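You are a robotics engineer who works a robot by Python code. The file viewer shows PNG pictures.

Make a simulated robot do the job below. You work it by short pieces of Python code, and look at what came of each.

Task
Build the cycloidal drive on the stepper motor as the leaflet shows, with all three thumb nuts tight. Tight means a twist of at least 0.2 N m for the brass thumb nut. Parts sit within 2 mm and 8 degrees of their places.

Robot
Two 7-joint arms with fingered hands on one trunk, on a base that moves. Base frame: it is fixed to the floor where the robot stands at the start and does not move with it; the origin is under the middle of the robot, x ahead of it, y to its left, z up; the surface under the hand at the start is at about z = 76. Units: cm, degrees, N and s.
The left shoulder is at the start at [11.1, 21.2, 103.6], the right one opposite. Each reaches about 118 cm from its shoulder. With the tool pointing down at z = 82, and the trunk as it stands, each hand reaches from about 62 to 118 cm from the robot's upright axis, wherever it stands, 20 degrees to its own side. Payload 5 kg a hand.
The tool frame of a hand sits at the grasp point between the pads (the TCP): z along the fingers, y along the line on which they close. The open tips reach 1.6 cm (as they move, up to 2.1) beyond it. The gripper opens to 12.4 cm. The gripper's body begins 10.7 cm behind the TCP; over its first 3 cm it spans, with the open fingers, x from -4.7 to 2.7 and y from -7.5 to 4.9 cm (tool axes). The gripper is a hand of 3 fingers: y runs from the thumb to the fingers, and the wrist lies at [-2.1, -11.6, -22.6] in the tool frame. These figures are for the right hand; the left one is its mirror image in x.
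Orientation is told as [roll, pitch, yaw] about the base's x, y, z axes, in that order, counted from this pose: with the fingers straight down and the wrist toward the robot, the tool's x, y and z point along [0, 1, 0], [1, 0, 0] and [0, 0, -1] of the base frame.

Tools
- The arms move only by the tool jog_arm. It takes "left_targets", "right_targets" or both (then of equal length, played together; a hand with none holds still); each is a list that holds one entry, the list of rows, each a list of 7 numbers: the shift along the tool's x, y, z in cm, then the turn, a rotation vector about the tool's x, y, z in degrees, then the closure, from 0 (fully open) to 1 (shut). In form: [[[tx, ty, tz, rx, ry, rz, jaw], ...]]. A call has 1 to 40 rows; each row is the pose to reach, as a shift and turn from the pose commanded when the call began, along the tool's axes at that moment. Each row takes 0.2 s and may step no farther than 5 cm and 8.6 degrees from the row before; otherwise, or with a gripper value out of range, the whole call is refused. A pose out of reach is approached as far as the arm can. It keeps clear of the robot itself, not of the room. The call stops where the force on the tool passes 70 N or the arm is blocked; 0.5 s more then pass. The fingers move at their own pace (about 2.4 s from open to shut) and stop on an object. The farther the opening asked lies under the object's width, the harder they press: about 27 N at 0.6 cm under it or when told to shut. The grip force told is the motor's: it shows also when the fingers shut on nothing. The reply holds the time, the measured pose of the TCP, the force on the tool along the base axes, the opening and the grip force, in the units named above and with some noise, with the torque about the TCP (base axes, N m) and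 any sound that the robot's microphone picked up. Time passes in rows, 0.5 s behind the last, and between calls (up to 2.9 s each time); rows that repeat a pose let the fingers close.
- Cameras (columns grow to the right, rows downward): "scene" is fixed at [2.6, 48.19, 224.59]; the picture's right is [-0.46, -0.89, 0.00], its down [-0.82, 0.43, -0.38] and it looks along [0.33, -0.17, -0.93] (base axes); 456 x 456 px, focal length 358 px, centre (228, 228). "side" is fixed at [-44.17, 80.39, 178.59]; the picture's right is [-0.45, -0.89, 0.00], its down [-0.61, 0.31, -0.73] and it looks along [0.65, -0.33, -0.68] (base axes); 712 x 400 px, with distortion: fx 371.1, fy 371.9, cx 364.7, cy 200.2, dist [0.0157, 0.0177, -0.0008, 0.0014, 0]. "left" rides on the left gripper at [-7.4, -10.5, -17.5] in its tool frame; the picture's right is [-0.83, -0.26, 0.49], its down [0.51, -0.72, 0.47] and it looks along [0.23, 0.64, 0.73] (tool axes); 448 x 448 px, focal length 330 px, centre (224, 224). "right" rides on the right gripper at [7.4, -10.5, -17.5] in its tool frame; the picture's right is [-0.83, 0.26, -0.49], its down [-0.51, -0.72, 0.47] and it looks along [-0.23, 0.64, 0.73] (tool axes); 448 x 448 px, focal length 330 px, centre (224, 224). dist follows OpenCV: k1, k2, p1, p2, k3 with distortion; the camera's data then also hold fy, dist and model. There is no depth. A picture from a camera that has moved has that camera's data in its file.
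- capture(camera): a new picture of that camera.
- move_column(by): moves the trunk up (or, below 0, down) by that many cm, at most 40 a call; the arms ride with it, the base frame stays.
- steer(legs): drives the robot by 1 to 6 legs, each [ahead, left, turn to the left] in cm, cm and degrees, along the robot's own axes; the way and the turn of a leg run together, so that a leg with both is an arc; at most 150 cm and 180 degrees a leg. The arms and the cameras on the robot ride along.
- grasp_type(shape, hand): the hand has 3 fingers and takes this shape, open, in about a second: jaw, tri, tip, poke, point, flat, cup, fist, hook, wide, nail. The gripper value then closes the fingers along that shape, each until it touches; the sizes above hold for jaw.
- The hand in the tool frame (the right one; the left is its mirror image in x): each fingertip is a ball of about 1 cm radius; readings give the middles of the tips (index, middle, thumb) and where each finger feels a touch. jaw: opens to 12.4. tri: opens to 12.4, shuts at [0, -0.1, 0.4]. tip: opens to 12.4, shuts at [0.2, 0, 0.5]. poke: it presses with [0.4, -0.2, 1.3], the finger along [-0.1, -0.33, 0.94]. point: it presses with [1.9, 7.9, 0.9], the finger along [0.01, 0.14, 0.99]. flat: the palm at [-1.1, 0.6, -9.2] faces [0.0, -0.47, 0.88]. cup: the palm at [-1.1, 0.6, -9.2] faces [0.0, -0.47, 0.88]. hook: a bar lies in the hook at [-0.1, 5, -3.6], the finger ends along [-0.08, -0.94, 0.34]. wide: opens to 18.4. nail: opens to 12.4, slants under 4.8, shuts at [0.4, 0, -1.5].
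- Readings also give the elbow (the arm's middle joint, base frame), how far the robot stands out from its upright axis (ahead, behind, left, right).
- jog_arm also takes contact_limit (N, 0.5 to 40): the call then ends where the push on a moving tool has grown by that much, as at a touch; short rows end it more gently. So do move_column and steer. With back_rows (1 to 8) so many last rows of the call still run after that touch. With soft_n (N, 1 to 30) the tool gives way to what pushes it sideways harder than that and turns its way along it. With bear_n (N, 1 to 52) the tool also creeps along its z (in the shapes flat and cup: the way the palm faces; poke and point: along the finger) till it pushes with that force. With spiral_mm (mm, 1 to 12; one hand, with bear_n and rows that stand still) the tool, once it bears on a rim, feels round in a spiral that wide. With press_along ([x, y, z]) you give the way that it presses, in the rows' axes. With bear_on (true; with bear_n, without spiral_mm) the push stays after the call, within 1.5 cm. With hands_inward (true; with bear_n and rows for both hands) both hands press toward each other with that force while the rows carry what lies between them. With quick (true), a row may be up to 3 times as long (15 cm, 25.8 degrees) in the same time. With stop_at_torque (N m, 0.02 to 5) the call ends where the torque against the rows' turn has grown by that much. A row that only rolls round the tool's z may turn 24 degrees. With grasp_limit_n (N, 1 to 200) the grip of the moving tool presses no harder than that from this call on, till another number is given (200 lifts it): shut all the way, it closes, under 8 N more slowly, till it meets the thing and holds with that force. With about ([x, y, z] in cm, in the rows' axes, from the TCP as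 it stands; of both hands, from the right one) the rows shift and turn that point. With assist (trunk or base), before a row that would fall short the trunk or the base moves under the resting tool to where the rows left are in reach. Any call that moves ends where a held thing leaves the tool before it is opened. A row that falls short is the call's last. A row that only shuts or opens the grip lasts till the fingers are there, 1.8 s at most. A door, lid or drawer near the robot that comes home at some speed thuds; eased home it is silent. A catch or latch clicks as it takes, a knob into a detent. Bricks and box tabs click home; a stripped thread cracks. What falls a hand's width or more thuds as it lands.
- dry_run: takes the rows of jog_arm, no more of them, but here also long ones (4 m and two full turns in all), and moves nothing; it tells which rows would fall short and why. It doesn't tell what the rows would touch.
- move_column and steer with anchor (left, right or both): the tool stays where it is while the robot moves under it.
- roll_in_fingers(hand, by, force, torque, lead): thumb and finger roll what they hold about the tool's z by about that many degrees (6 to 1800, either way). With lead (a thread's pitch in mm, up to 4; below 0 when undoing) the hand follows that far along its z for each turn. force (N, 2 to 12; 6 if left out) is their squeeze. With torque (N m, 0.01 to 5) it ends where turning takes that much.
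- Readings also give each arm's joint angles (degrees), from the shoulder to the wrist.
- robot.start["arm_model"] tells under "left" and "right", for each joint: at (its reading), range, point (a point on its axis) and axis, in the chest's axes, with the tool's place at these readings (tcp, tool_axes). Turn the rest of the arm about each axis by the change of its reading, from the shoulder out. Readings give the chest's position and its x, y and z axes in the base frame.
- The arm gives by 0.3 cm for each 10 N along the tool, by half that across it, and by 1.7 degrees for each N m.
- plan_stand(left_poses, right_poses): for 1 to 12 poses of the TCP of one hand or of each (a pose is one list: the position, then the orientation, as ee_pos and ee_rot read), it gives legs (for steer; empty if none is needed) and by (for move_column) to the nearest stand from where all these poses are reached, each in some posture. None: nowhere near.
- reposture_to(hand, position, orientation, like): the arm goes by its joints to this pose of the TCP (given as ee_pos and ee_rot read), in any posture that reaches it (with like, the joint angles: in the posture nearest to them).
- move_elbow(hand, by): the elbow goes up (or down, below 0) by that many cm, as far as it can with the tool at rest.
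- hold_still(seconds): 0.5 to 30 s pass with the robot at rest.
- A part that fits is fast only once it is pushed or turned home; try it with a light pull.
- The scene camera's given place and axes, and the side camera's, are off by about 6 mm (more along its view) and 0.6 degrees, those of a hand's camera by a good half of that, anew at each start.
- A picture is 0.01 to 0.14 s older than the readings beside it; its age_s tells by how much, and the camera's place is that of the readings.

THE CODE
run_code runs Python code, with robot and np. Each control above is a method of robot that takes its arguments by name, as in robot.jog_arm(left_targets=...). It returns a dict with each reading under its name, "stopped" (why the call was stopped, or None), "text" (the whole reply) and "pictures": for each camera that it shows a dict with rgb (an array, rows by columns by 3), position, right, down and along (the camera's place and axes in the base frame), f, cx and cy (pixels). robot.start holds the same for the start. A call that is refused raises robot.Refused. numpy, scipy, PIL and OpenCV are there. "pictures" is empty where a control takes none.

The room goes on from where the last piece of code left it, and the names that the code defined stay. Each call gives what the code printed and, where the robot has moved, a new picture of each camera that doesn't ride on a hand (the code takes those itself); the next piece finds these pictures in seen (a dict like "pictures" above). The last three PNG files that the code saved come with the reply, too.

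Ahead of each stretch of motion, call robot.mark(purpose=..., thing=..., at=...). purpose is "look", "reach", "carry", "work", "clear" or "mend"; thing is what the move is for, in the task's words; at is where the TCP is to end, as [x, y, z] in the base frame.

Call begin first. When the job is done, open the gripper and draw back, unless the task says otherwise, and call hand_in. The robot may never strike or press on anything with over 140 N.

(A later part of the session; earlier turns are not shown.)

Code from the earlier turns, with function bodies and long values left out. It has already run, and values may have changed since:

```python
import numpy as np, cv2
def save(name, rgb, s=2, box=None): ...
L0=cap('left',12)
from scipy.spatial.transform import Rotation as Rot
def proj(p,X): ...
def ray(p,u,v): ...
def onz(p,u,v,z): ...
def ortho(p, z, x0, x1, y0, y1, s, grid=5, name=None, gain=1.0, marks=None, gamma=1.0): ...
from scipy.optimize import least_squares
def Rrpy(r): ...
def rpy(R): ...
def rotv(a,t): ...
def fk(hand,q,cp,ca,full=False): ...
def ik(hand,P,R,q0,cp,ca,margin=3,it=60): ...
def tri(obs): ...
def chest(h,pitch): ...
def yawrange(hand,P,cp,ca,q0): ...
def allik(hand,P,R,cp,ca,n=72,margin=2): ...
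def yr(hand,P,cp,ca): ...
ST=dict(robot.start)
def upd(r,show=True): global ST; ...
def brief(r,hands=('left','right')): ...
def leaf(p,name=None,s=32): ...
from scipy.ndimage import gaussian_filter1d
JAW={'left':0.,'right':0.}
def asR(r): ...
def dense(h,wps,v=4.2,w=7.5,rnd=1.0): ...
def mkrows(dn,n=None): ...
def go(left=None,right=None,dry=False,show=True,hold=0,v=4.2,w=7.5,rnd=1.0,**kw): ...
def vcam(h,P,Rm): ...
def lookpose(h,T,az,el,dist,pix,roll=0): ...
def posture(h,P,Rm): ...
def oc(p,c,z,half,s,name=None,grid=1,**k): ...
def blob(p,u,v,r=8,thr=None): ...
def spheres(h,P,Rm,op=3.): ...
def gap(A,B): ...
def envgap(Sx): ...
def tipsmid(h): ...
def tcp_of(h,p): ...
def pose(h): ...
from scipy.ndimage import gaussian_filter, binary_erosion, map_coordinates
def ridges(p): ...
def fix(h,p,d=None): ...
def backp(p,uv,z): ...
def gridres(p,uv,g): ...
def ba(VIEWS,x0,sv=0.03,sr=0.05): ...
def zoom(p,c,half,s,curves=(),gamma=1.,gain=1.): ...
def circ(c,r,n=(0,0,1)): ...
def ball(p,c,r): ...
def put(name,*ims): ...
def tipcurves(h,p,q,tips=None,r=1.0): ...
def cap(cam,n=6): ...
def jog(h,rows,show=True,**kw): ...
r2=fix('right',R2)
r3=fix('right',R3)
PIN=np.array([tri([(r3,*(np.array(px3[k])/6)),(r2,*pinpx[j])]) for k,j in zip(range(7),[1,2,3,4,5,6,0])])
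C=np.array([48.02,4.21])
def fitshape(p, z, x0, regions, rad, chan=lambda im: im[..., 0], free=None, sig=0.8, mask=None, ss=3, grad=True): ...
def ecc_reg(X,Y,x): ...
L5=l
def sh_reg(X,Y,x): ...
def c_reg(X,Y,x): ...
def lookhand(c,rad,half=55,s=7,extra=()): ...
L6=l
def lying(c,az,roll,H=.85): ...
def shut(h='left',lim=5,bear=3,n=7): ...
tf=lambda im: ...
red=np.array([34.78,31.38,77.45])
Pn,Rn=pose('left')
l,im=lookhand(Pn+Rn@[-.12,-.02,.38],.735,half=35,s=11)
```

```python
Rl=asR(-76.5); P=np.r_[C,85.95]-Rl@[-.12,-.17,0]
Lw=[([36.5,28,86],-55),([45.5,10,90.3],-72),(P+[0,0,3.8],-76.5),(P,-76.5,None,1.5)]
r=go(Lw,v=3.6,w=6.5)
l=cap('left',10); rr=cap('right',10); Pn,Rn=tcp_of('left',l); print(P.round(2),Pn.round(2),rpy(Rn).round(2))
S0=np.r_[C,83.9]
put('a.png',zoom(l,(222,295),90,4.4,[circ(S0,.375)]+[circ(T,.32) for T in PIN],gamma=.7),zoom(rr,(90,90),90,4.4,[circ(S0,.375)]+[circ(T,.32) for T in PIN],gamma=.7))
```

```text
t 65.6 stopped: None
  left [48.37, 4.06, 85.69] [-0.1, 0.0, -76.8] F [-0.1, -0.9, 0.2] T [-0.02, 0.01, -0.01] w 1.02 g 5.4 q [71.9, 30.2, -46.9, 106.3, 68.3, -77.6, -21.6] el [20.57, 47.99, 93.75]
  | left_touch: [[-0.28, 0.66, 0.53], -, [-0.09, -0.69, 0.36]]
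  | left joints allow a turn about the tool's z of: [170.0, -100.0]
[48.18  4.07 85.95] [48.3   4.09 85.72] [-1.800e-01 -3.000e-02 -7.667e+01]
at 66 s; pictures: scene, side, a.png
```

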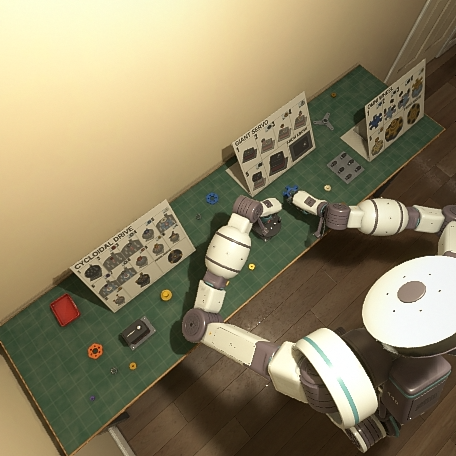

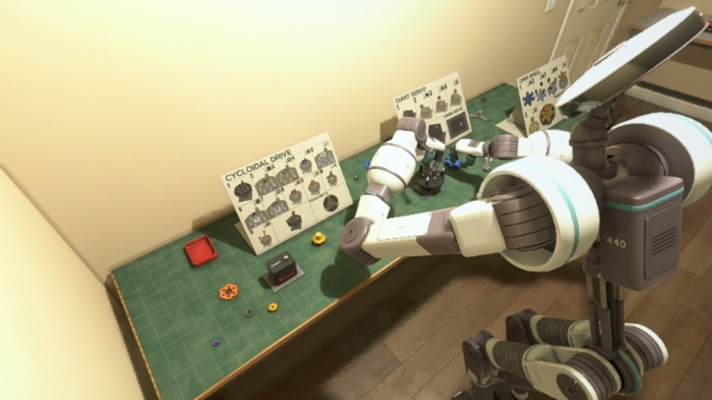

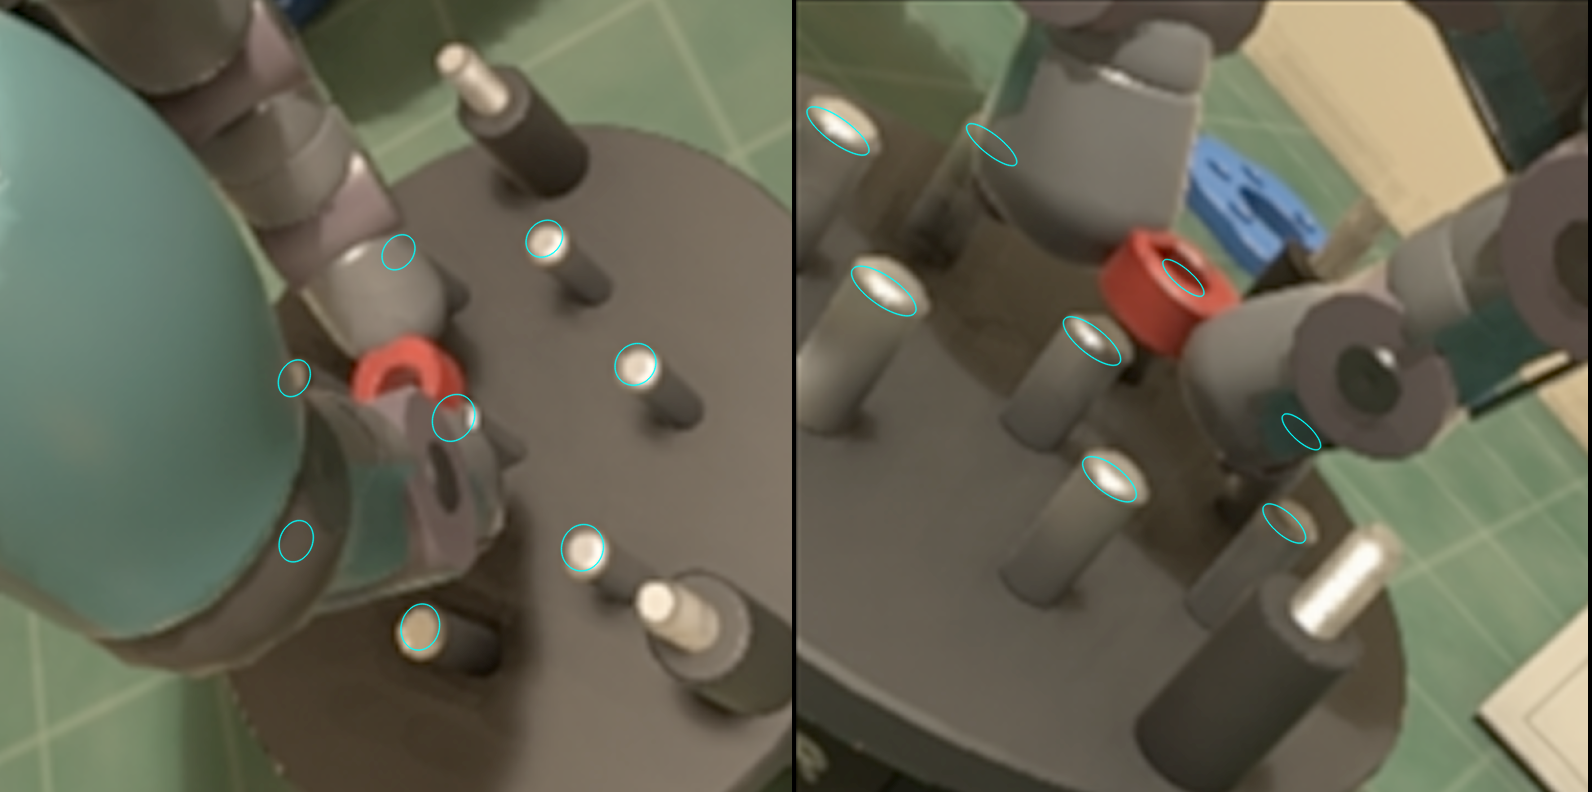

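```python
PA=np.radians(25.6+np.arange(7)*360/7); PINM=np.c_[C[0]+3.15*np.cos(PA),C[1]+3.15*np.sin(PA),np.full(7,84.1)]
SA=np.radians(12.6+np.arange(3)*120); STUD=np.c_[C[0]+5.25*np.cos(SA),C[1]+5.25*np.sin(SA),np.full(3,86.15)]
def shiftcam(p,duv):
    q=dict(p); q['cx']=p['cx']+duv[0]; q['cy']=p['cy']+duv[1]; return q
def regR(p,box=(70,115,135,185),ref=None,show=True):
    ref=ref or RREF; x0,y0,x1,y1=box
    a=np.log(ref['rgb'].mean(2)+10).astype(np.float32); b=np.log(p['rgb'].mean(2)+10).astype(np.float32)
    hp=lambda I: gaussian_filter(I,.8)-gaussian_filter(I,3)
    W=np.array([[1,0,x0],[0,1,y0]],np.float32)
    cc_,W=cv2.findTransformECC(hp(a)[y0:y1,x0:x1],hp(b),W,cv2.MOTION_TRANSLATION,(3,100,1e-5),None,1)
    d=W[:,2]-[x0,y0]
    if show: print('right shift',d.round(2),round(cc_,2))
    q=shiftcam(ref,d); q['rgb']=p['rgb']; return q
def regL(p,idx,pts=None,r=.32,show=True):
    pts=PINM if pts is None else pts; ds=[]
    for i in idx:
        T=pts[i]; x,e,sg=fitshape(p,T[2],[*T[:2],r],c_reg,.55,lambda im:im.mean(2),free=[0,1]); ds.append(proj(p,[x[0],x[1],T[2]])-proj(p,T))
    d=np.median(ds,0)
    if show: print('left shifts',np.round(ds,2).tolist())
    return shiftcam(p,d)
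RREF=r3
def cyl(p,c,R,H,n=(0,0,1)):
    n=np.array(n,float); n/=np.linalg.norm(n); c=np.array(c,float); t=np.cross(n,c-p['position']); t/=np.linalg.norm(t)
    return [circ(c,R,n),circ(c-n*H,R,n),np.array([c+t*R,c+t*R-n*H]),np.array([c-t*R,c-t*R-n*H])]
def dhole(c,th,r=.41,fl=.27):
    u=np.array([np.cos(np.radians(th)),np.sin(np.radians(th)),0]); s=np.array([-u[1],u[0],0]); t=np.linspace(0,2*np.pi,61)[:,None]
    return np.array(c)+np.maximum(r*np.cos(t),-fl)*u+r*np.sin(t)*s
lr=regL(l,[3,4,5]); rg=regR(rr)
print(np.degrees(PA).round(0))
ue=np.array([np.cos(np.radians(-77.3)),np.sin(np.radians(-77.3)),0])
top=Pn+Rn@[-.12,-.02,.38]; print(top)
Y=(255,255,0)
def ov(p,top): return cyl(p,top,.725,.85)+[dhole(top-.15*ue,-77.3),(dhole(S0,-77.3,.375,.225),Y),(circ([*C,82.15],.375),Y)]
put('a.png',zoom(lr,top-[0,0,.8],32,12,ov(lr,top),gamma=.7),zoom(rg,top-[0,0,1.2],32,12,ov(rg,top),gamma=.7))
```

```text
left shifts [[0.35, 0.9], [0.59, 1.18], [-3.2, 0.78]]
right shift [ 0.62 -0.93] 0.83
[ 26.  77. 128. 180. 231. 283. 334.]
[48.17791139  4.07962166 85.34245525]
at 66 s; pictures: a.png
```

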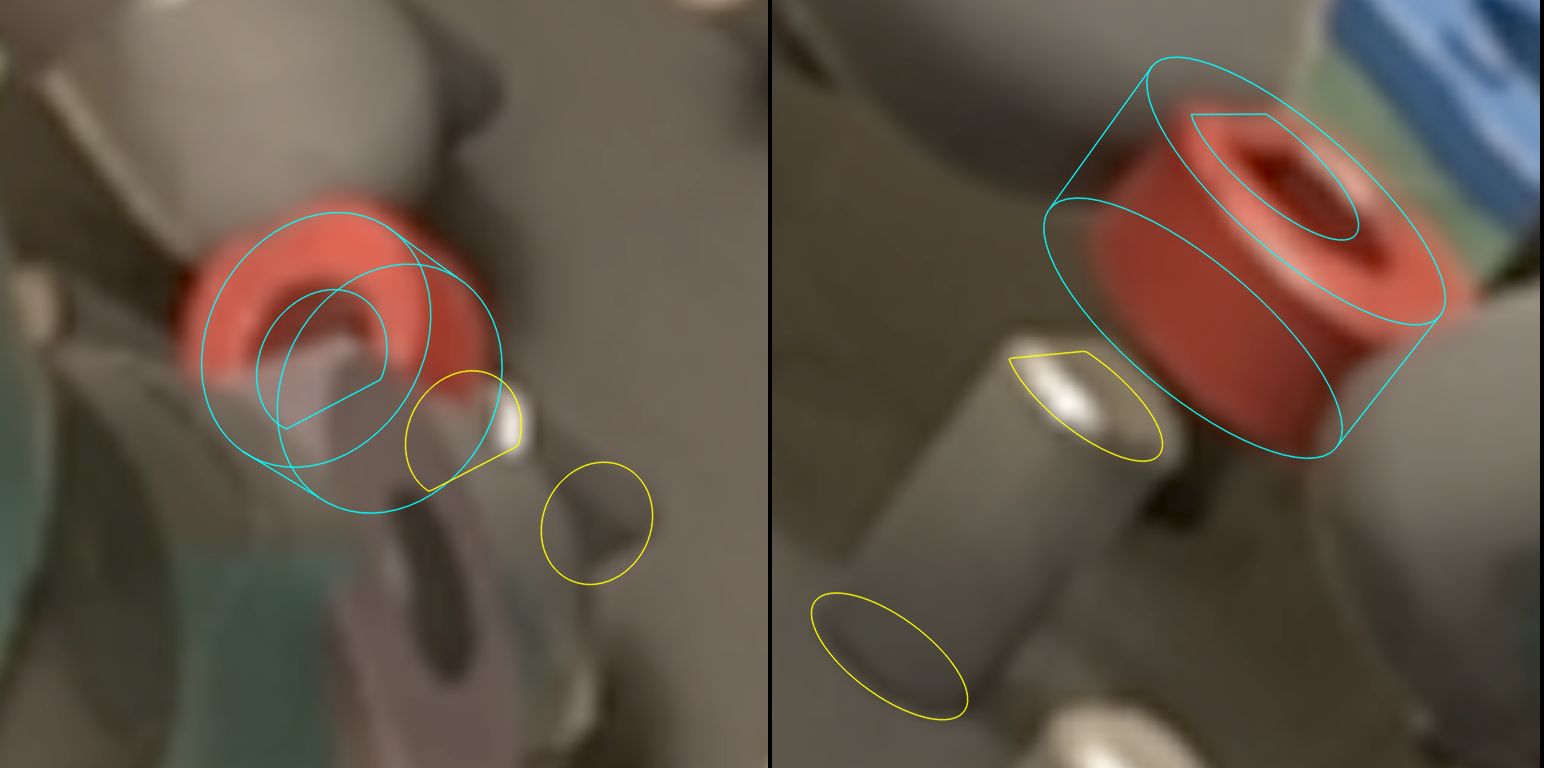

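```python
from scipy.spatial import ConvexHull
def profile(p,A,B,z0,z1,n=12,half=.9,chan=lambda im:im.mean(2)):
    # mean brightness across a vertical axis at (A,B), against sideways offset (cm, + = picture's right)
    c=np.array([A,B,0.]); t=np.cross(c-p['position'],[0,0,1]); t/=np.linalg.norm(t); s=np.arange(-half,half,.01); I=chan(p['rgb'].astype(float))
    X=c+s[None,:,None]*t+np.linspace(z0,z1,n)[:,None,None]*np.array([0,0,1.]); uv=proj(p,X)-.5
    return s,map_coordinates(I,[uv[...,1],uv[...,0]],order=3).mean(0),t
def edges(s,v,a,b,w=.13):
    g=np.abs(gaussian_filter1d(v,2,order=1)); out=[]
    for e in(a,b):
        m=abs(s-e)<w; out.append(s[m][np.argmax(g[m])])
    return np.round(out,3)
for nm,p in(('r3',r3),('now',rg)):
    s,v,t=profile(p,*C,82.4,83.2); print(nm,t.round(2),'shaft',edges(s,v,-.35,.37)); print(v[45:135:4].round(0))
    for i in(3,4,5):
        s,v,t=profile(p,*PINM[i,:2],82.5,83.6); print('  pin',i,edges(s,v,-.32,.32))
def contour(p,c,half,chan,thr,up=4):
    u,v=proj(p,c).astype(int); u0,v0=max(u-half,0),max(v-half,0); I=chan(p['rgb'][v0:v+half,u0:u+half].astype(np.float32)).astype(np.float32)
    J=cv2.resize(I,None,fx=up,fy=up,interpolation=cv2.INTER_CUBIC); cs,_=cv2.findContours((J>thr).astype(np.uint8),cv2.RETR_EXTERNAL,cv2.CHAIN_APPROX_NONE)
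    cs=[q[:,0] for q in cs if len(q)>30]; return (np.vstack(cs)[::2]+.5)/up+[u0,v0]
def nvec(a,b): return np.array([np.sin(np.radians(a)),np.sin(np.radians(b)),1.])/np.sqrt(1+np.sin(np.radians(a))**2+np.sin(np.radians(b))**2)
def hulld(p,pts,c,R,H,n,ch=.04):
    c=np.array(c); Q=proj(p,np.vstack([circ(c+n*H/2,R-ch,n),circ(c+n*(H/2-ch),R,n),circ(c-n*(H/2-ch),R,n),circ(c-n*H/2,R-ch,n)])); E=ConvexHull(Q).equations
    return (pts@E[:,:2].T+E[:,2]).max(1)
def fitcyl(obs,c0,R,H,tilt=8.,n0=(0,0)):
    def f(x,sc):
        r=np.concatenate([hulld(p,pts,x[:3],R,H,nvec(*x[3:5]))-x[5+i] for i,(p,pts) in enumerate(obs)])
        r=np.where(r>0,np.sqrt(np.log1p((r/(2*sc))**2))*2*sc,-sc*np.sqrt(1-np.exp(-(r/sc)**2)))
        return np.r_[r,(x[3:5]-n0)/tilt,x[5:]/.5]
    x=np.r_[c0,n0,np.zeros(len(obs))]
    for sc in(2,1,.5): x=least_squares(f,x,args=(sc,),x_scale=[.05]*3+[3,3]+[.3]*len(obs)).x
    return x
redn=lambda im:(im[...,0]-im[...,1])/(im[...,0]+im[...,1]+40)
def drawpts(im,p,c,half,s,pts):
    o=proj(p,c)-half
    for q in (pts-o)*s-.5: cv2.circle(im,tuple(int(round(t)) for t in q),1,(0,255,0),-1)
    return im
obs=[(p,contour(p,top-[0,0,.4],26,redn,.2)) for p in(lr,rg)]
x=fitcyl(obs,top-[0,0,.42],.735,.85); print(x.round(3)); n=nvec(*x[3:5]); bot=x[:3]-n*.425-.15*ue; print('hole bottom',bot.round(3),'offset',(bot-S0).round(3))
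put('a.png',*[drawpts(zoom(p,x[:3],28,13,cyl(p,x[:3]+n*.425,.735,.85,n)+[(dhole(S0,-77.3,.375,.225),Y)],gamma=.7),p,x[:3],28,13,pts) for p,pts in obs])
```

```text
r3 [ 0.56 -0.83  0.  ] shaft [-0.3   0.43]
[62. 61. 61. 60. 55. 53. 53. 53. 52. 52. 51. 50. 48. 47. 47. 46. 45. 44.
 43. 41. 37. 37. 45.]
  pin 3 [-0.31  0.39]
  pin 4 [-0.29  0.37]
  pin 5 [-0.3   0.32]
now [ 0.56 -0.83  0.  ] shaft [-0.36  0.41]
[33. 32. 39. 51. 54. 52. 52. 52. 51. 51. 51. 50. 49. 47. 47. 45. 43. 41.
 39. 35. 30. 31. 38.]
  pin 3 [-0.33  0.38]
  pin 4 [-0.36  0.37]
  pin 5 [-0.38  0.21]
[48.273  3.94  84.912  1.012  4.239  1.262  0.43 ]
hole bottom [48.233  4.055 84.489] offset [ 0.213 -0.155  0.589]
at 66 s; pictures: a.png
```

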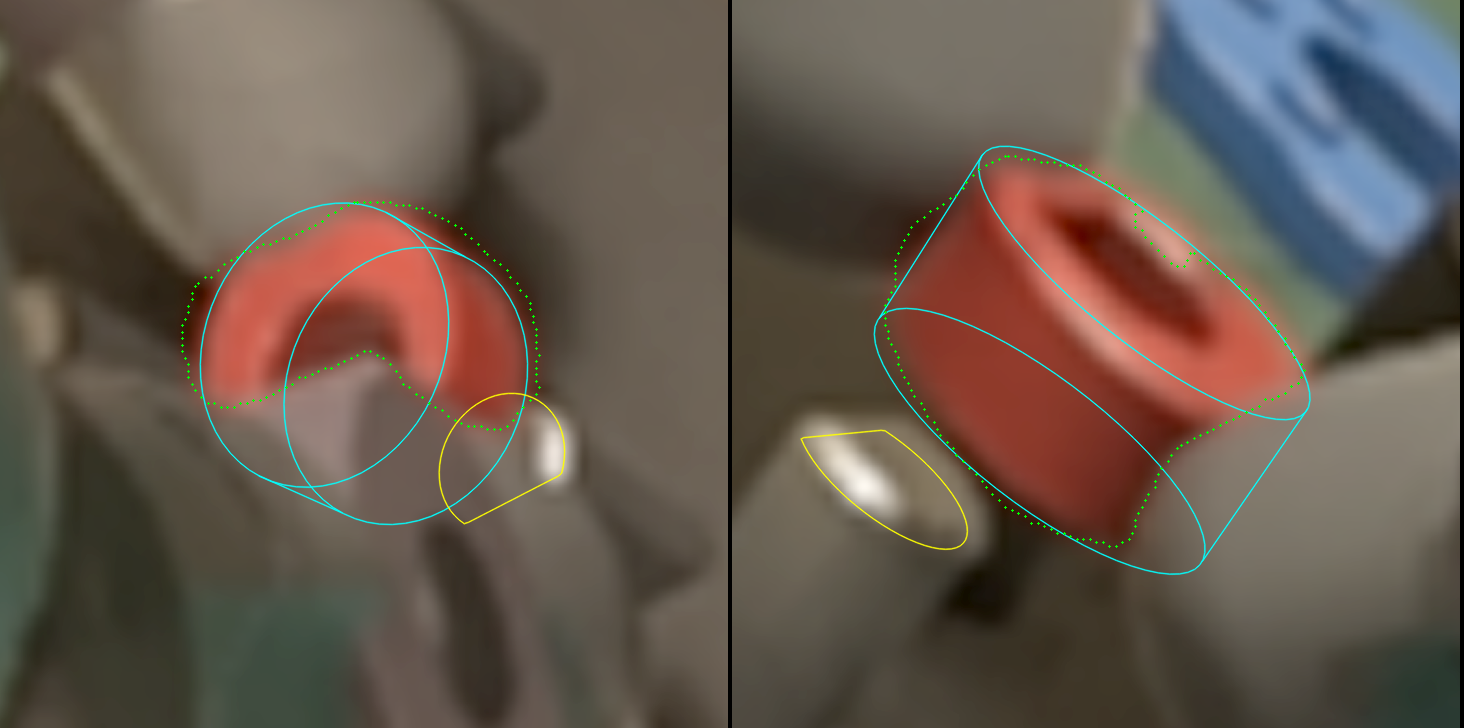

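```python
def rel(h,ds,dyaw=0,jaw=None,show=True,**kw):
    Pn,Rn=pose(h); ds=np.atleast_2d(np.array(ds,float)); n=len(ds)
    dy=np.broadcast_to(dyaw,(n,)) if np.ndim(dyaw) else np.full(n,dyaw)
    js=np.broadcast_to(JAW[h] if jaw is None else jaw,(n,))
    rows=np.c_[ds@Rn,np.outer(dy,Rn.T@[0,0,1]),js]
    return jog(h,rows,show,**kw)
def both(top,ovf,half=30,s=12.5,idx=(3,4),name='a.png',dz=.7):
    global l,rr,lr,rg
    l=cap('left',8); rr=cap('right',8); lr=regL(l,idx); rg=regR(rr); P_,R_=tcp_of('left',l); print('tcp',P_.round(2),rpy(R_).round(2))
    top=np.array(top,float)
    put(name,*[zoom(p,top-[0,0,dz],half,s,ovf(p,top),gamma=.7) for p in(lr,rg)])
r=rel('left',[[-.12,.06,-.2],[-.19,.09,-.4]],dyaw=-.4)
both(np.r_[C,84.94]+.15*ue+[.015,-.025,0],ov)
```

```text
t 66.3 stopped: None
  left [48.14, 4.17, 85.38] [0.0, 0.0, -76.8] F [-0.8, -0.3, 0.6] T [-0.04, 0.02, -0.01] w 1.12 g 4.7 q [71.4, 30.5, -46.9, 106.5, 68.1, -77.3, -21.7] el [20.54, 47.95, 93.36]
  | left_touch: [[-0.22, 0.76, 0.4], -, [-0.1, -0.73, 0.36]]
  | left joints allow a turn about the tool's z of: [170.0, -100.0]
left shifts [[0.63, -0.91], [0.85, -0.84]]
right shift [ 1.06 -0.81] 0.83
tcp [48.06  4.12 85.37] [-1.500e-01  1.000e-02 -7.665e+01]
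at 66 s; pictures: scene, side, a.png
```

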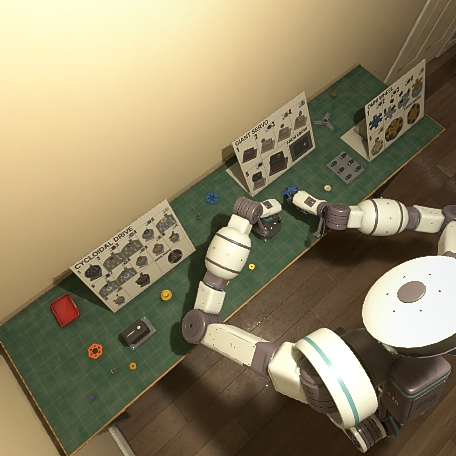

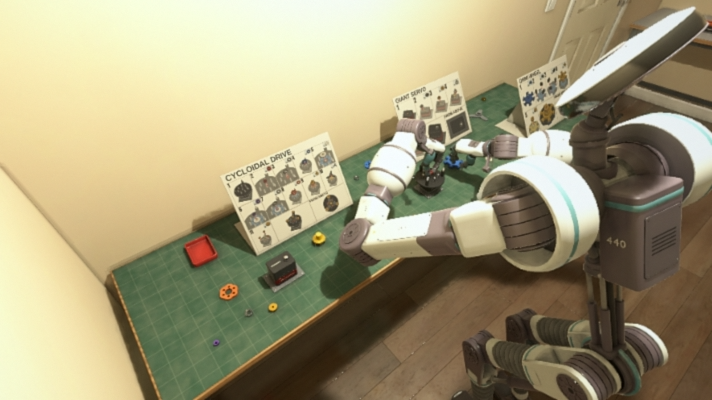

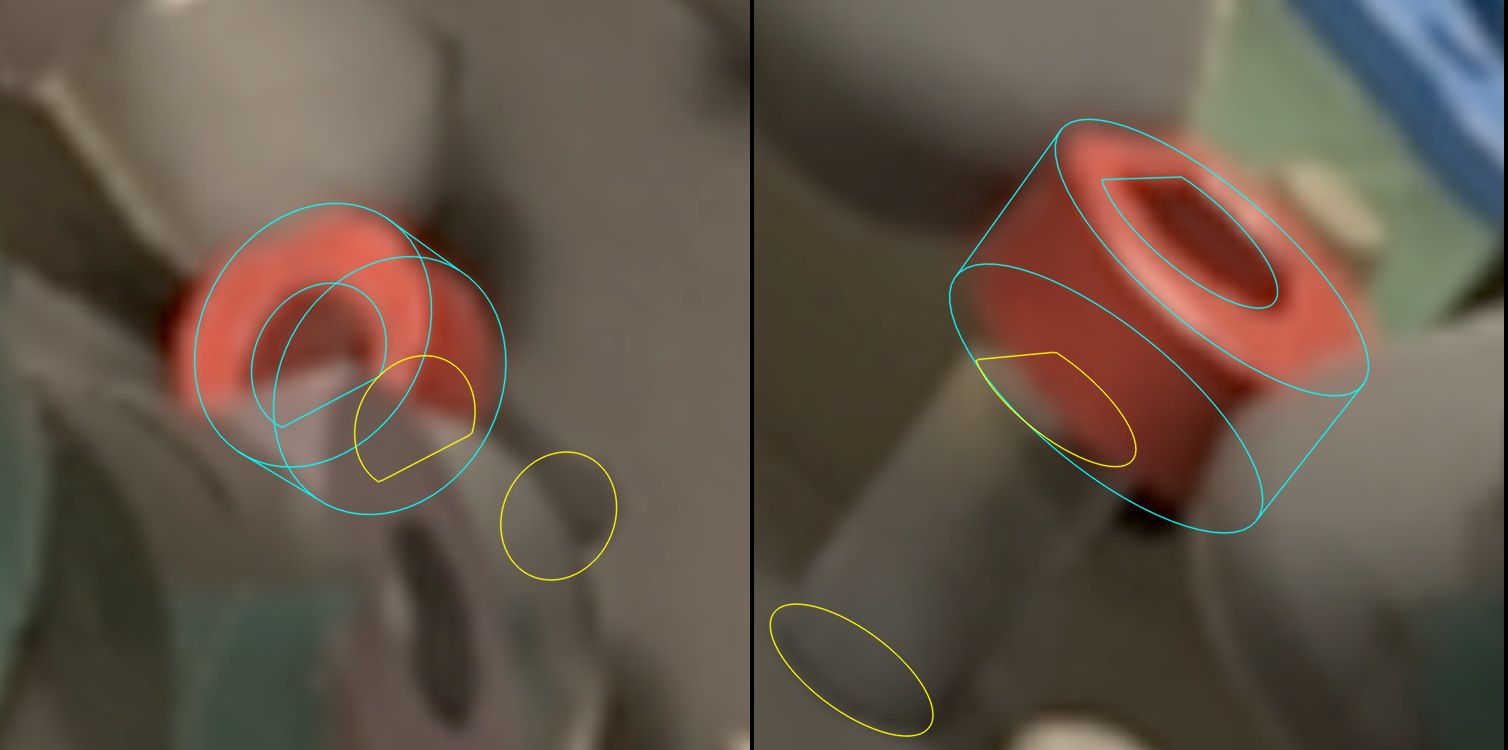

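```python
r=rel('left',[[0,0,-z] for z in np.arange(.15,.95,.15)],contact_limit=2.)
Pn,Rn=pose('left')
both(np.r_[C,Pn[2]-.36]+.15*ue+[.015,-.025,0],ov,half=45,s=8.4)
```

```text
t 68.3 stopped: stopped in row 6 (left hand): the force on the tool changed by as much as was asked; the commanded pose now lies on the row's line, as far along as the tool got
  left [48.16, 4.25, 84.56] [0.0, -0.1, -76.8] F [-0.3, -0.5, 0.3] T [-0.03, 0.01, -0.04] w 1.14 g 5.2 q [70.9, 30.5, -47.1, 106.3, 67.8, -76.7, -22.1] el [20.21, 48.03, 93.1]
  | left_touch: [[-0.27, 1.08, 0.54], -, [-0.09, -0.73, 0.42]]
  | left joints allow a turn about the tool's z of: [170.0, -100.0]
  | stopped in row 6 (left hand): the force on the tool changed by as much as was asked; the commanded pose now lies on the row's line, as far along as the tool got
left shifts [[1.11, 0.58], [1.12, 0.65]]
right shift [ 0.99 -0.71] 0.76
tcp [47.99  4.21 84.55] [ -0.19  -0.08 -76.76]
at 68 s; pictures: scene, side, a.png
```

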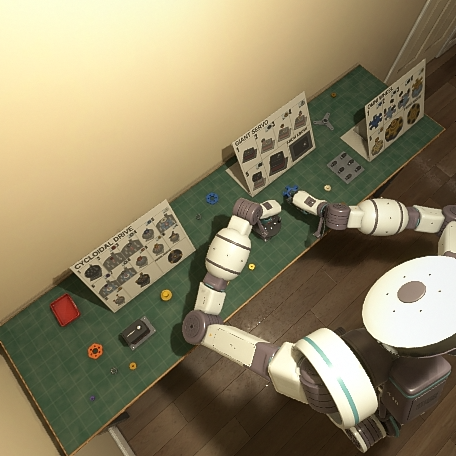

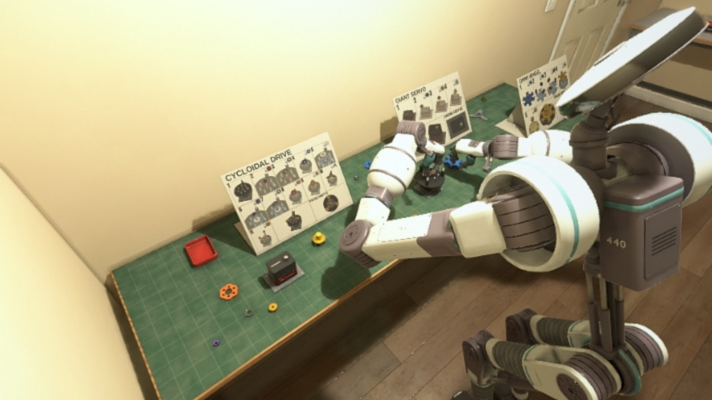

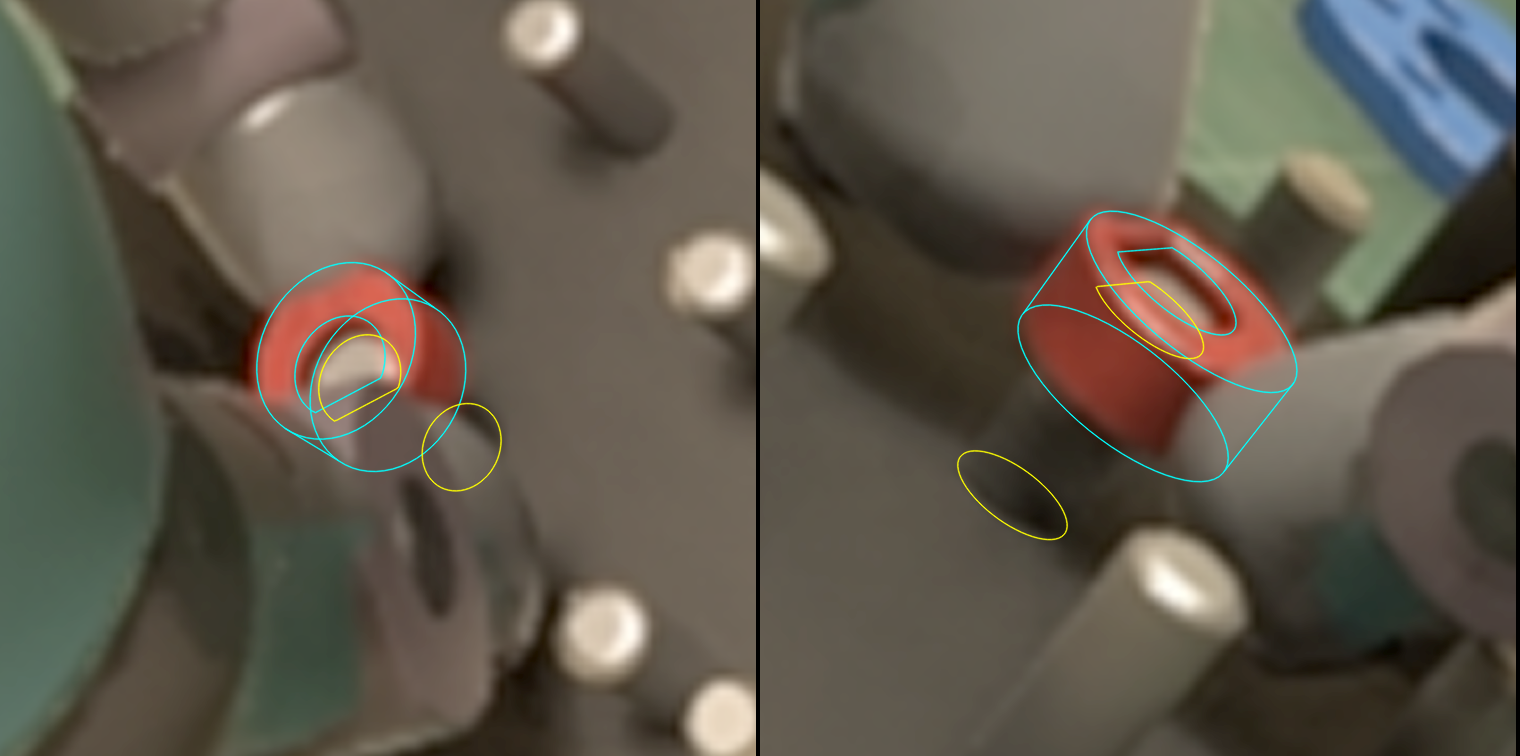

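```python
robot.mark(purpose='clear',thing='red eccentric',at=[48,4.4,90])
r=jog('left',[[0,-.1,-.05,0,0,0,.86],[0,-.2,-.1,0,0,0,.85],[0,-.2,-.1,0,0,0,.85]])
print(r['left_fingertips'])
both(np.r_[C,82.95]+.15*ue,ov,half=45,s=8.4,dz=0)
```

```text
t 69.3 stopped: None
  left [47.94, 4.56, 84.72] [0.0, -0.1, -76.8] F [0.8, 0.8, -0.3] T [-0.01, 0.01, -0.05] w 1.61 g 0.0 q [70.8, 30.8, -46.9, 106.5, 68.0, -76.8, -22.1] el [20.19, 48.46, 93.5]
  | left_touch: [[-0.1, 1.95, 0.5], -, -]
  | left joints allow a turn about the tool's z of: [170.0, -100.0]
[[-0.35, 1.77, 0.5], [1.21, -0.35, -6.89], [-0.02, -1.91, 0.32]]
left shifts [[-0.07, -1.15], [0.3, -1.41]]
right shift [ 1.21 -0.5 ] 0.78
tcp [47.93  4.35 84.77] [-1.200e-01 -7.000e-02 -7.676e+01]
at 69 s; pictures: scene, side, a.png
```

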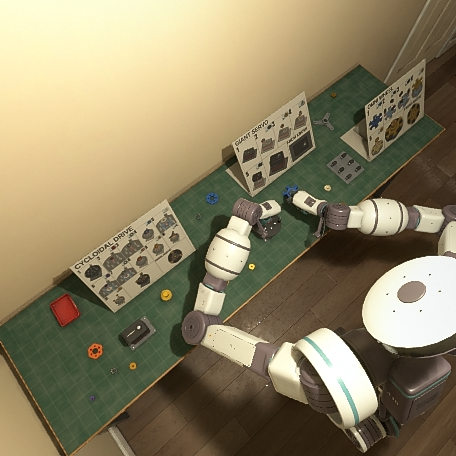

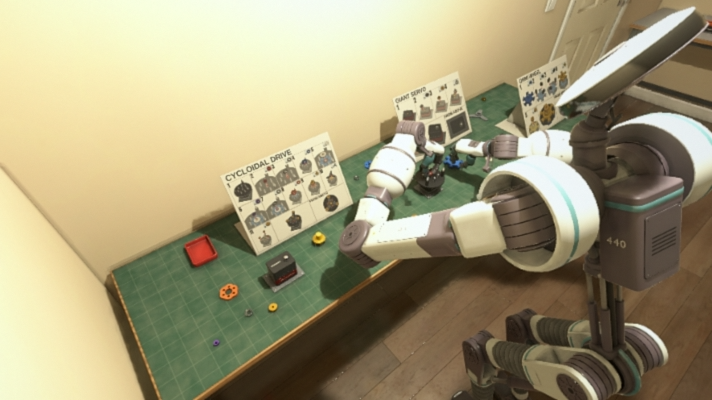

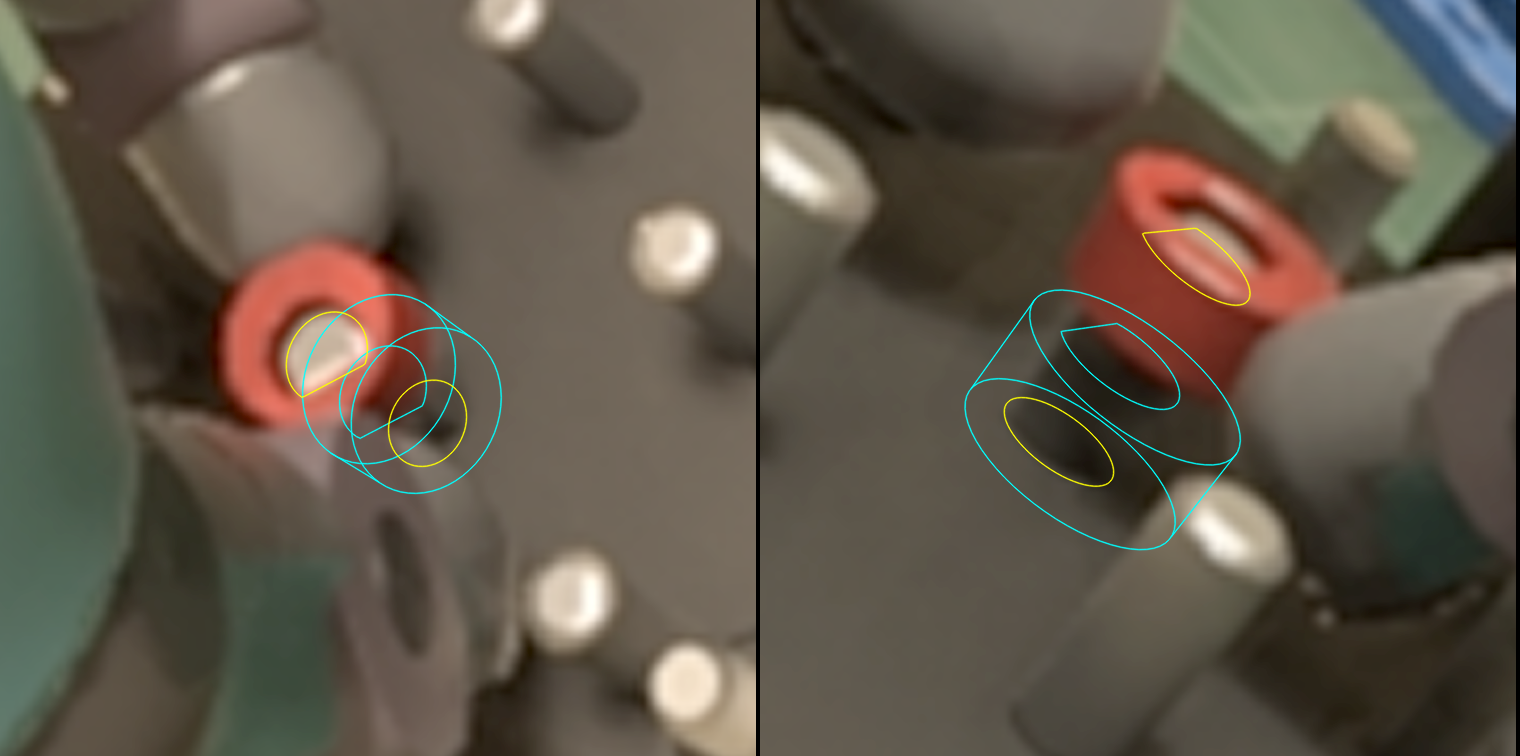

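```python
r=jog('left',[[.15,.1,-.1,0,0,0,.85],[.3,.2,-.25,0,0,0,.85],[.35,.25,-.5,0,0,0,.85]])
print(r['left_fingertips'])
both(np.r_[C,82.95]+.15*ue,ov,half=45,s=8.4,dz=0)
```

```text
t 70.3 stopped: None
  left [48.39, 4.38, 85.1] [0.0, 0.0, -76.8] F [-0.4, 1.0, -0.4] T [0.02, 0.02, -0.01] w 1.82 g 0.0 q [71.5, 30.3, -46.9, 105.9, 68.2, -77.2, -22.1] el [20.61, 47.85, 93.53]
  | left_touch: [[-0.55, 2.62, 0.86], -, -]
  | left joints allow a turn about the tool's z of: [170.0, -100.0]
[[-0.18, 1.73, 0.52], [1.21, -0.35, -6.89], [-0.02, -1.91, 0.32]]
left shifts [[0.98, 0.6], [1.26, 0.71]]
right shift [ 1.05 -0.33] 0.82
tcp [48.33  4.25 85.1 ] [ -0.14   0.12 -76.69]
at 70 s; pictures: scene, side, a.png
```

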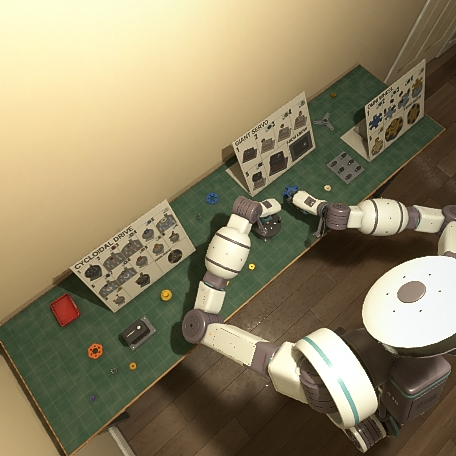

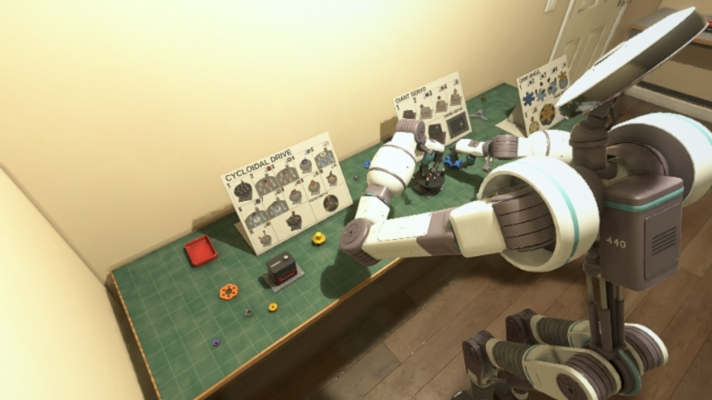

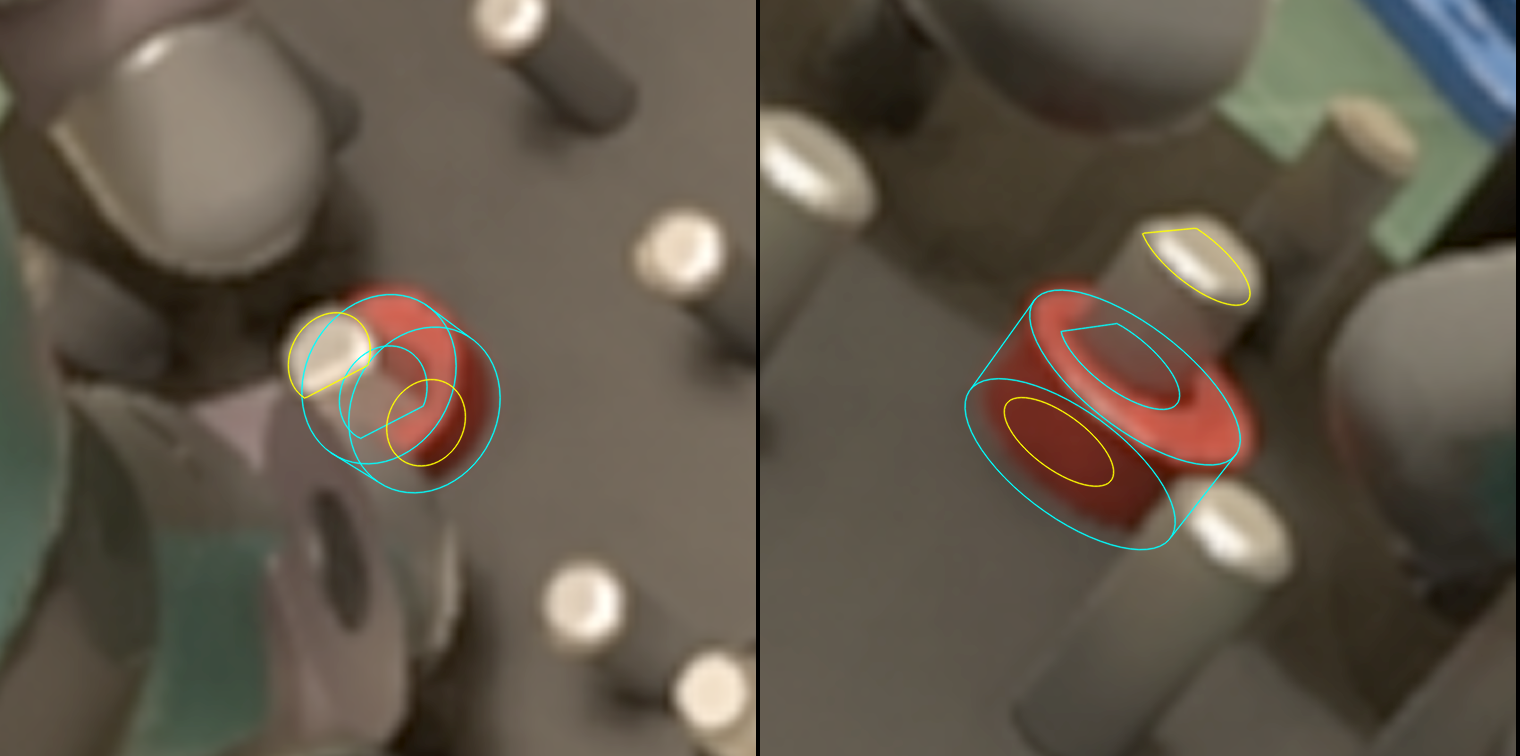

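```python
def toolplane(p,P,Rm,y0,y1,z0,z1,s,xt=0,tips=None,gamma=.6):
    Yy,Zz=np.meshgrid(y0+(np.arange(int((y1-y0)*s))+.5)/s,z0+(np.arange(int((z1-z0)*s))+.5)/s)
    X=P+np.stack([0*Yy+xt,Yy,Zz],-1)@Rm.T; uv=(proj(p,X)-.5).astype(np.float32); im=cv2.remap(p['rgb'],uv[...,0],uv[...,1],cv2.INTER_CUBIC)
    im=(255*(im/255.)**gamma).astype(np.uint8)
    for y in range(int(y0),int(y1)+1):
        for z in range(int(z0),int(z1)+1): cv2.drawMarker(im,(int((y-y0)*s),int((z-z0)*s)),(255,255,0) if y==0 or z==0 else (255,255,255),cv2.MARKER_CROSS,6,1)
    for t in tips or []: cv2.drawMarker(im,(int((t[1]-y0)*s),int((t[2]-z0)*s)),(255,0,255),cv2.MARKER_TILTED_CROSS,10,1)
    return im
Pn,Rn=pose('left'); put('a.png',toolplane(rg,Pn,Rn,-6,6,-7,3,100,tips=ST['left_fingertips']))
for nm,uv,p in(('brg',(180+1247/5,90+472/5),fix('left',L0)),('brg',(508/1.8,62/1.8),L6),('brg',(640/1.8,29/1.8),L5),('brg',((1049-762)/1.7,141/1.7),r2)): print(nm,onz(p,*uv,76.5).round(2))
put('b.png',zoom(fix('left',L0),(180+1247/5,90+472/5),18,14),zoom(L6,(508/1.8,62/1.8),18,14),zoom(r2,((1049-762)/1.7,141/1.7),18,14))
```

```text
brg [67.21 28.13 76.5 ]
brg [67.15 28.43 76.5 ]
brg [67.18 28.25 76.5 ]
brg [67.19 28.34 76.5 ]
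at 70 s; pictures: a.png, b.png
```

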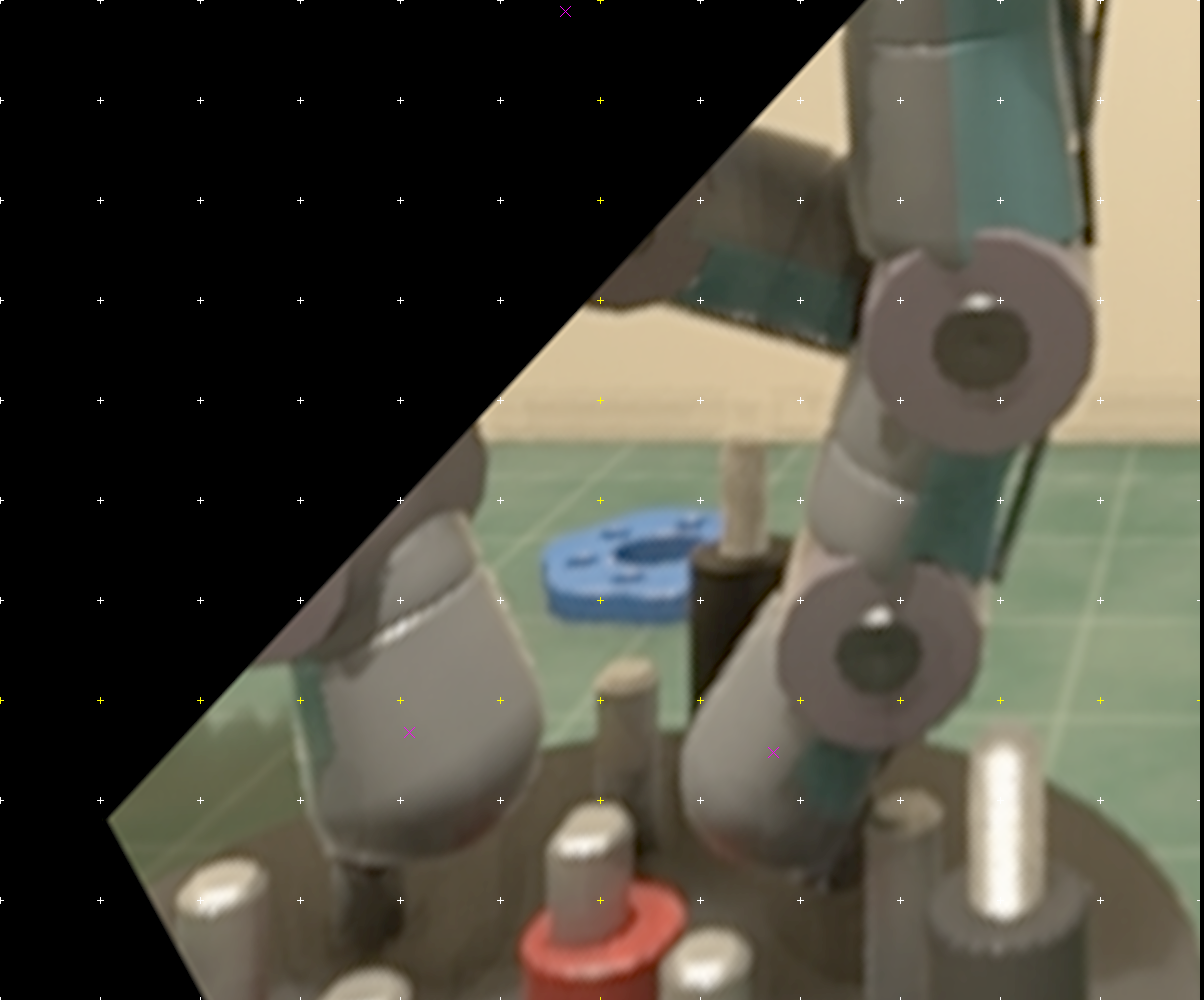

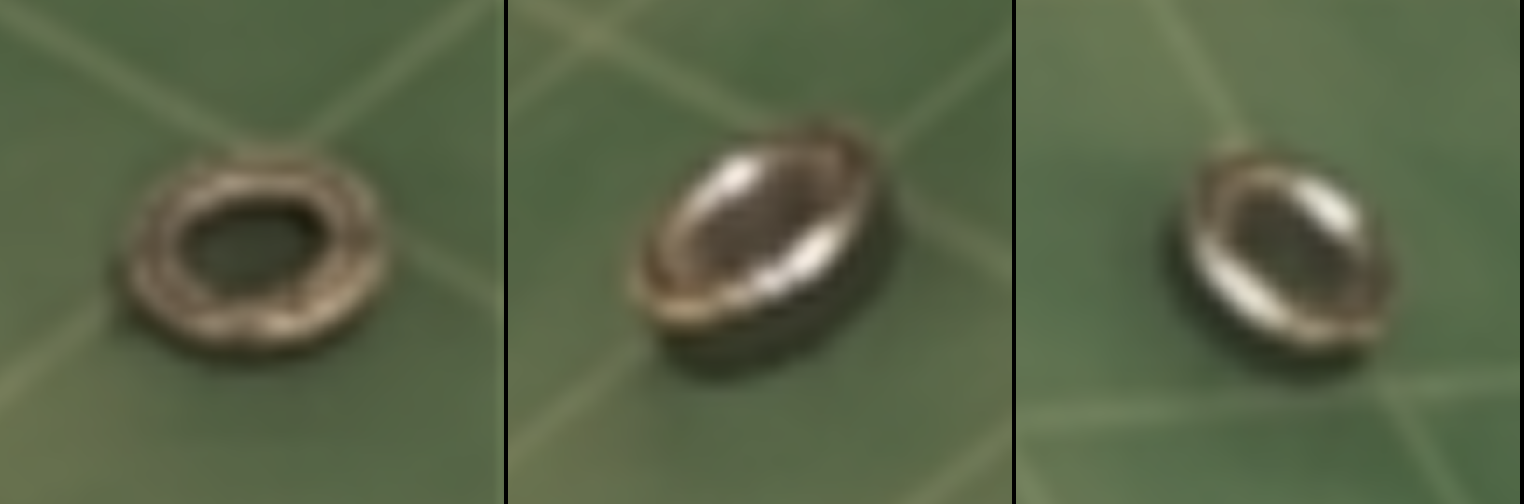

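```python
def leafgap(Sx):
    c,r=Sx; g=[]
    for (B0,B1,T0) in (([43.7,78.2,76.],[52.7,37.2,76.],[57.8,81.2,103.]),([65,2.7,76.],[74,-38.3,76.],[79,5.8,103.])):
        B0,B1,T0=map(np.array,(B0,B1,T0)); e1=B1-B0; e2=T0-B0
        u=np.clip((c-B0)@e1/(e1@e1),0,1); v=np.clip((c-B0)@e2/(e2@e2),0,1); g.append((np.linalg.norm(c-(B0+u[:,None]*e1+v[:,None]*e2),axis=1)-r).min())
    return min(g)
def check(h,wps,op=4,**k):
    dn=dense(h,wps,**k); rows=mkrows(dn); P0,R0_=dn[4:]; o='left' if h=='right' else 'right'; So=spheres(o,*pose(o),2)
    Ss=[spheres(h,P0+R0_@x[:3],R0_@Rot.from_rotvec(x[3:6],degrees=True).as_matrix(),op) for x in rows]
    print('rows',len(rows),'leaflet gap',round(min(leafgap(s) for s in Ss),1),'other hand',round(min(gap(s,So) for s in Ss),1))
def Rp(yaw,pitch=0): return asR(yaw)@rotv([1,0,0],np.radians(pitch))
Pn,Rn=pose('left')
r=go([(Pn+[0,0,2],None,.84,1.2),(Pn+[0,0.5,4.3],-75,.7),([51,10,90.5],-58,.6)],rnd=.7)
b1=np.array([67.18,28.3,76.65])
robot.mark(purpose='reach',thing='first bearing',at=[67.4,28.7,75.5])
upd(robot.grasp_type(shape='nail',hand='left'),False); JAW['left']=0.
Rl=Rp(-10,-2.5); P=np.r_[b1[:2],78.3]-Rl@[-.42,-.1,0]*[1,1,0]
Lw=[([60,21,88],-25,.6,2.5),(P+[0,0,3],Rl,.72,2.5),(P,Rl,.72,1.5)]
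check('left',Lw,8)
r=go(Lw)
l,im=lookhand(b1,1.1,half=60,s=6.5); put('a.png',im,oc(l,b1,76.65,1.8,210,marks=[(*b1[:2],1.1)],gamma=.7))
```

```text
t 72.2 stopped: None
  left [51.11, 10.05, 90.76] [-0.3, -0.3, -58.3] F [-0.4, 0.3, -0.4] T [-0.03, -0.02, 0.02] w 4.68 g 0.1 q [72.3, 34.8, -41.7, 110.3, 62.6, -79.0, -5.1] el [19.83, 51.35, 95.54]
  | left joints allow a turn about the tool's z of: [180.0, -80.0]
rows 16 leaflet gap 4.5 other hand 11.8
t 76.5 stopped: None
  left [67.35, 28.72, 78.02] [0.0, -2.5, -10.1] F [0.2, -0.7, 0.1] T [-0.02, -0.01, 0.0] w 3.47 g 0.1 q [65.4, 35.8, -36.2, 90.3, 35.0, -65.4, 21.2] el [16.29, 52.46, 93.06]
  | left joints allow a turn about the tool's z of: [180.0, -190.0]
tcp [67.18 28.7  77.96] [  0.05  -2.54 -10.06] tips [[-0.4, 2.66, -1.42], [1.3, -0.41, -5.66], [-0.32, -2.88, -1.52]] thing in tool [-0.4   0.01  1.31]
at 77 s; pictures: scene, side, a.png
```

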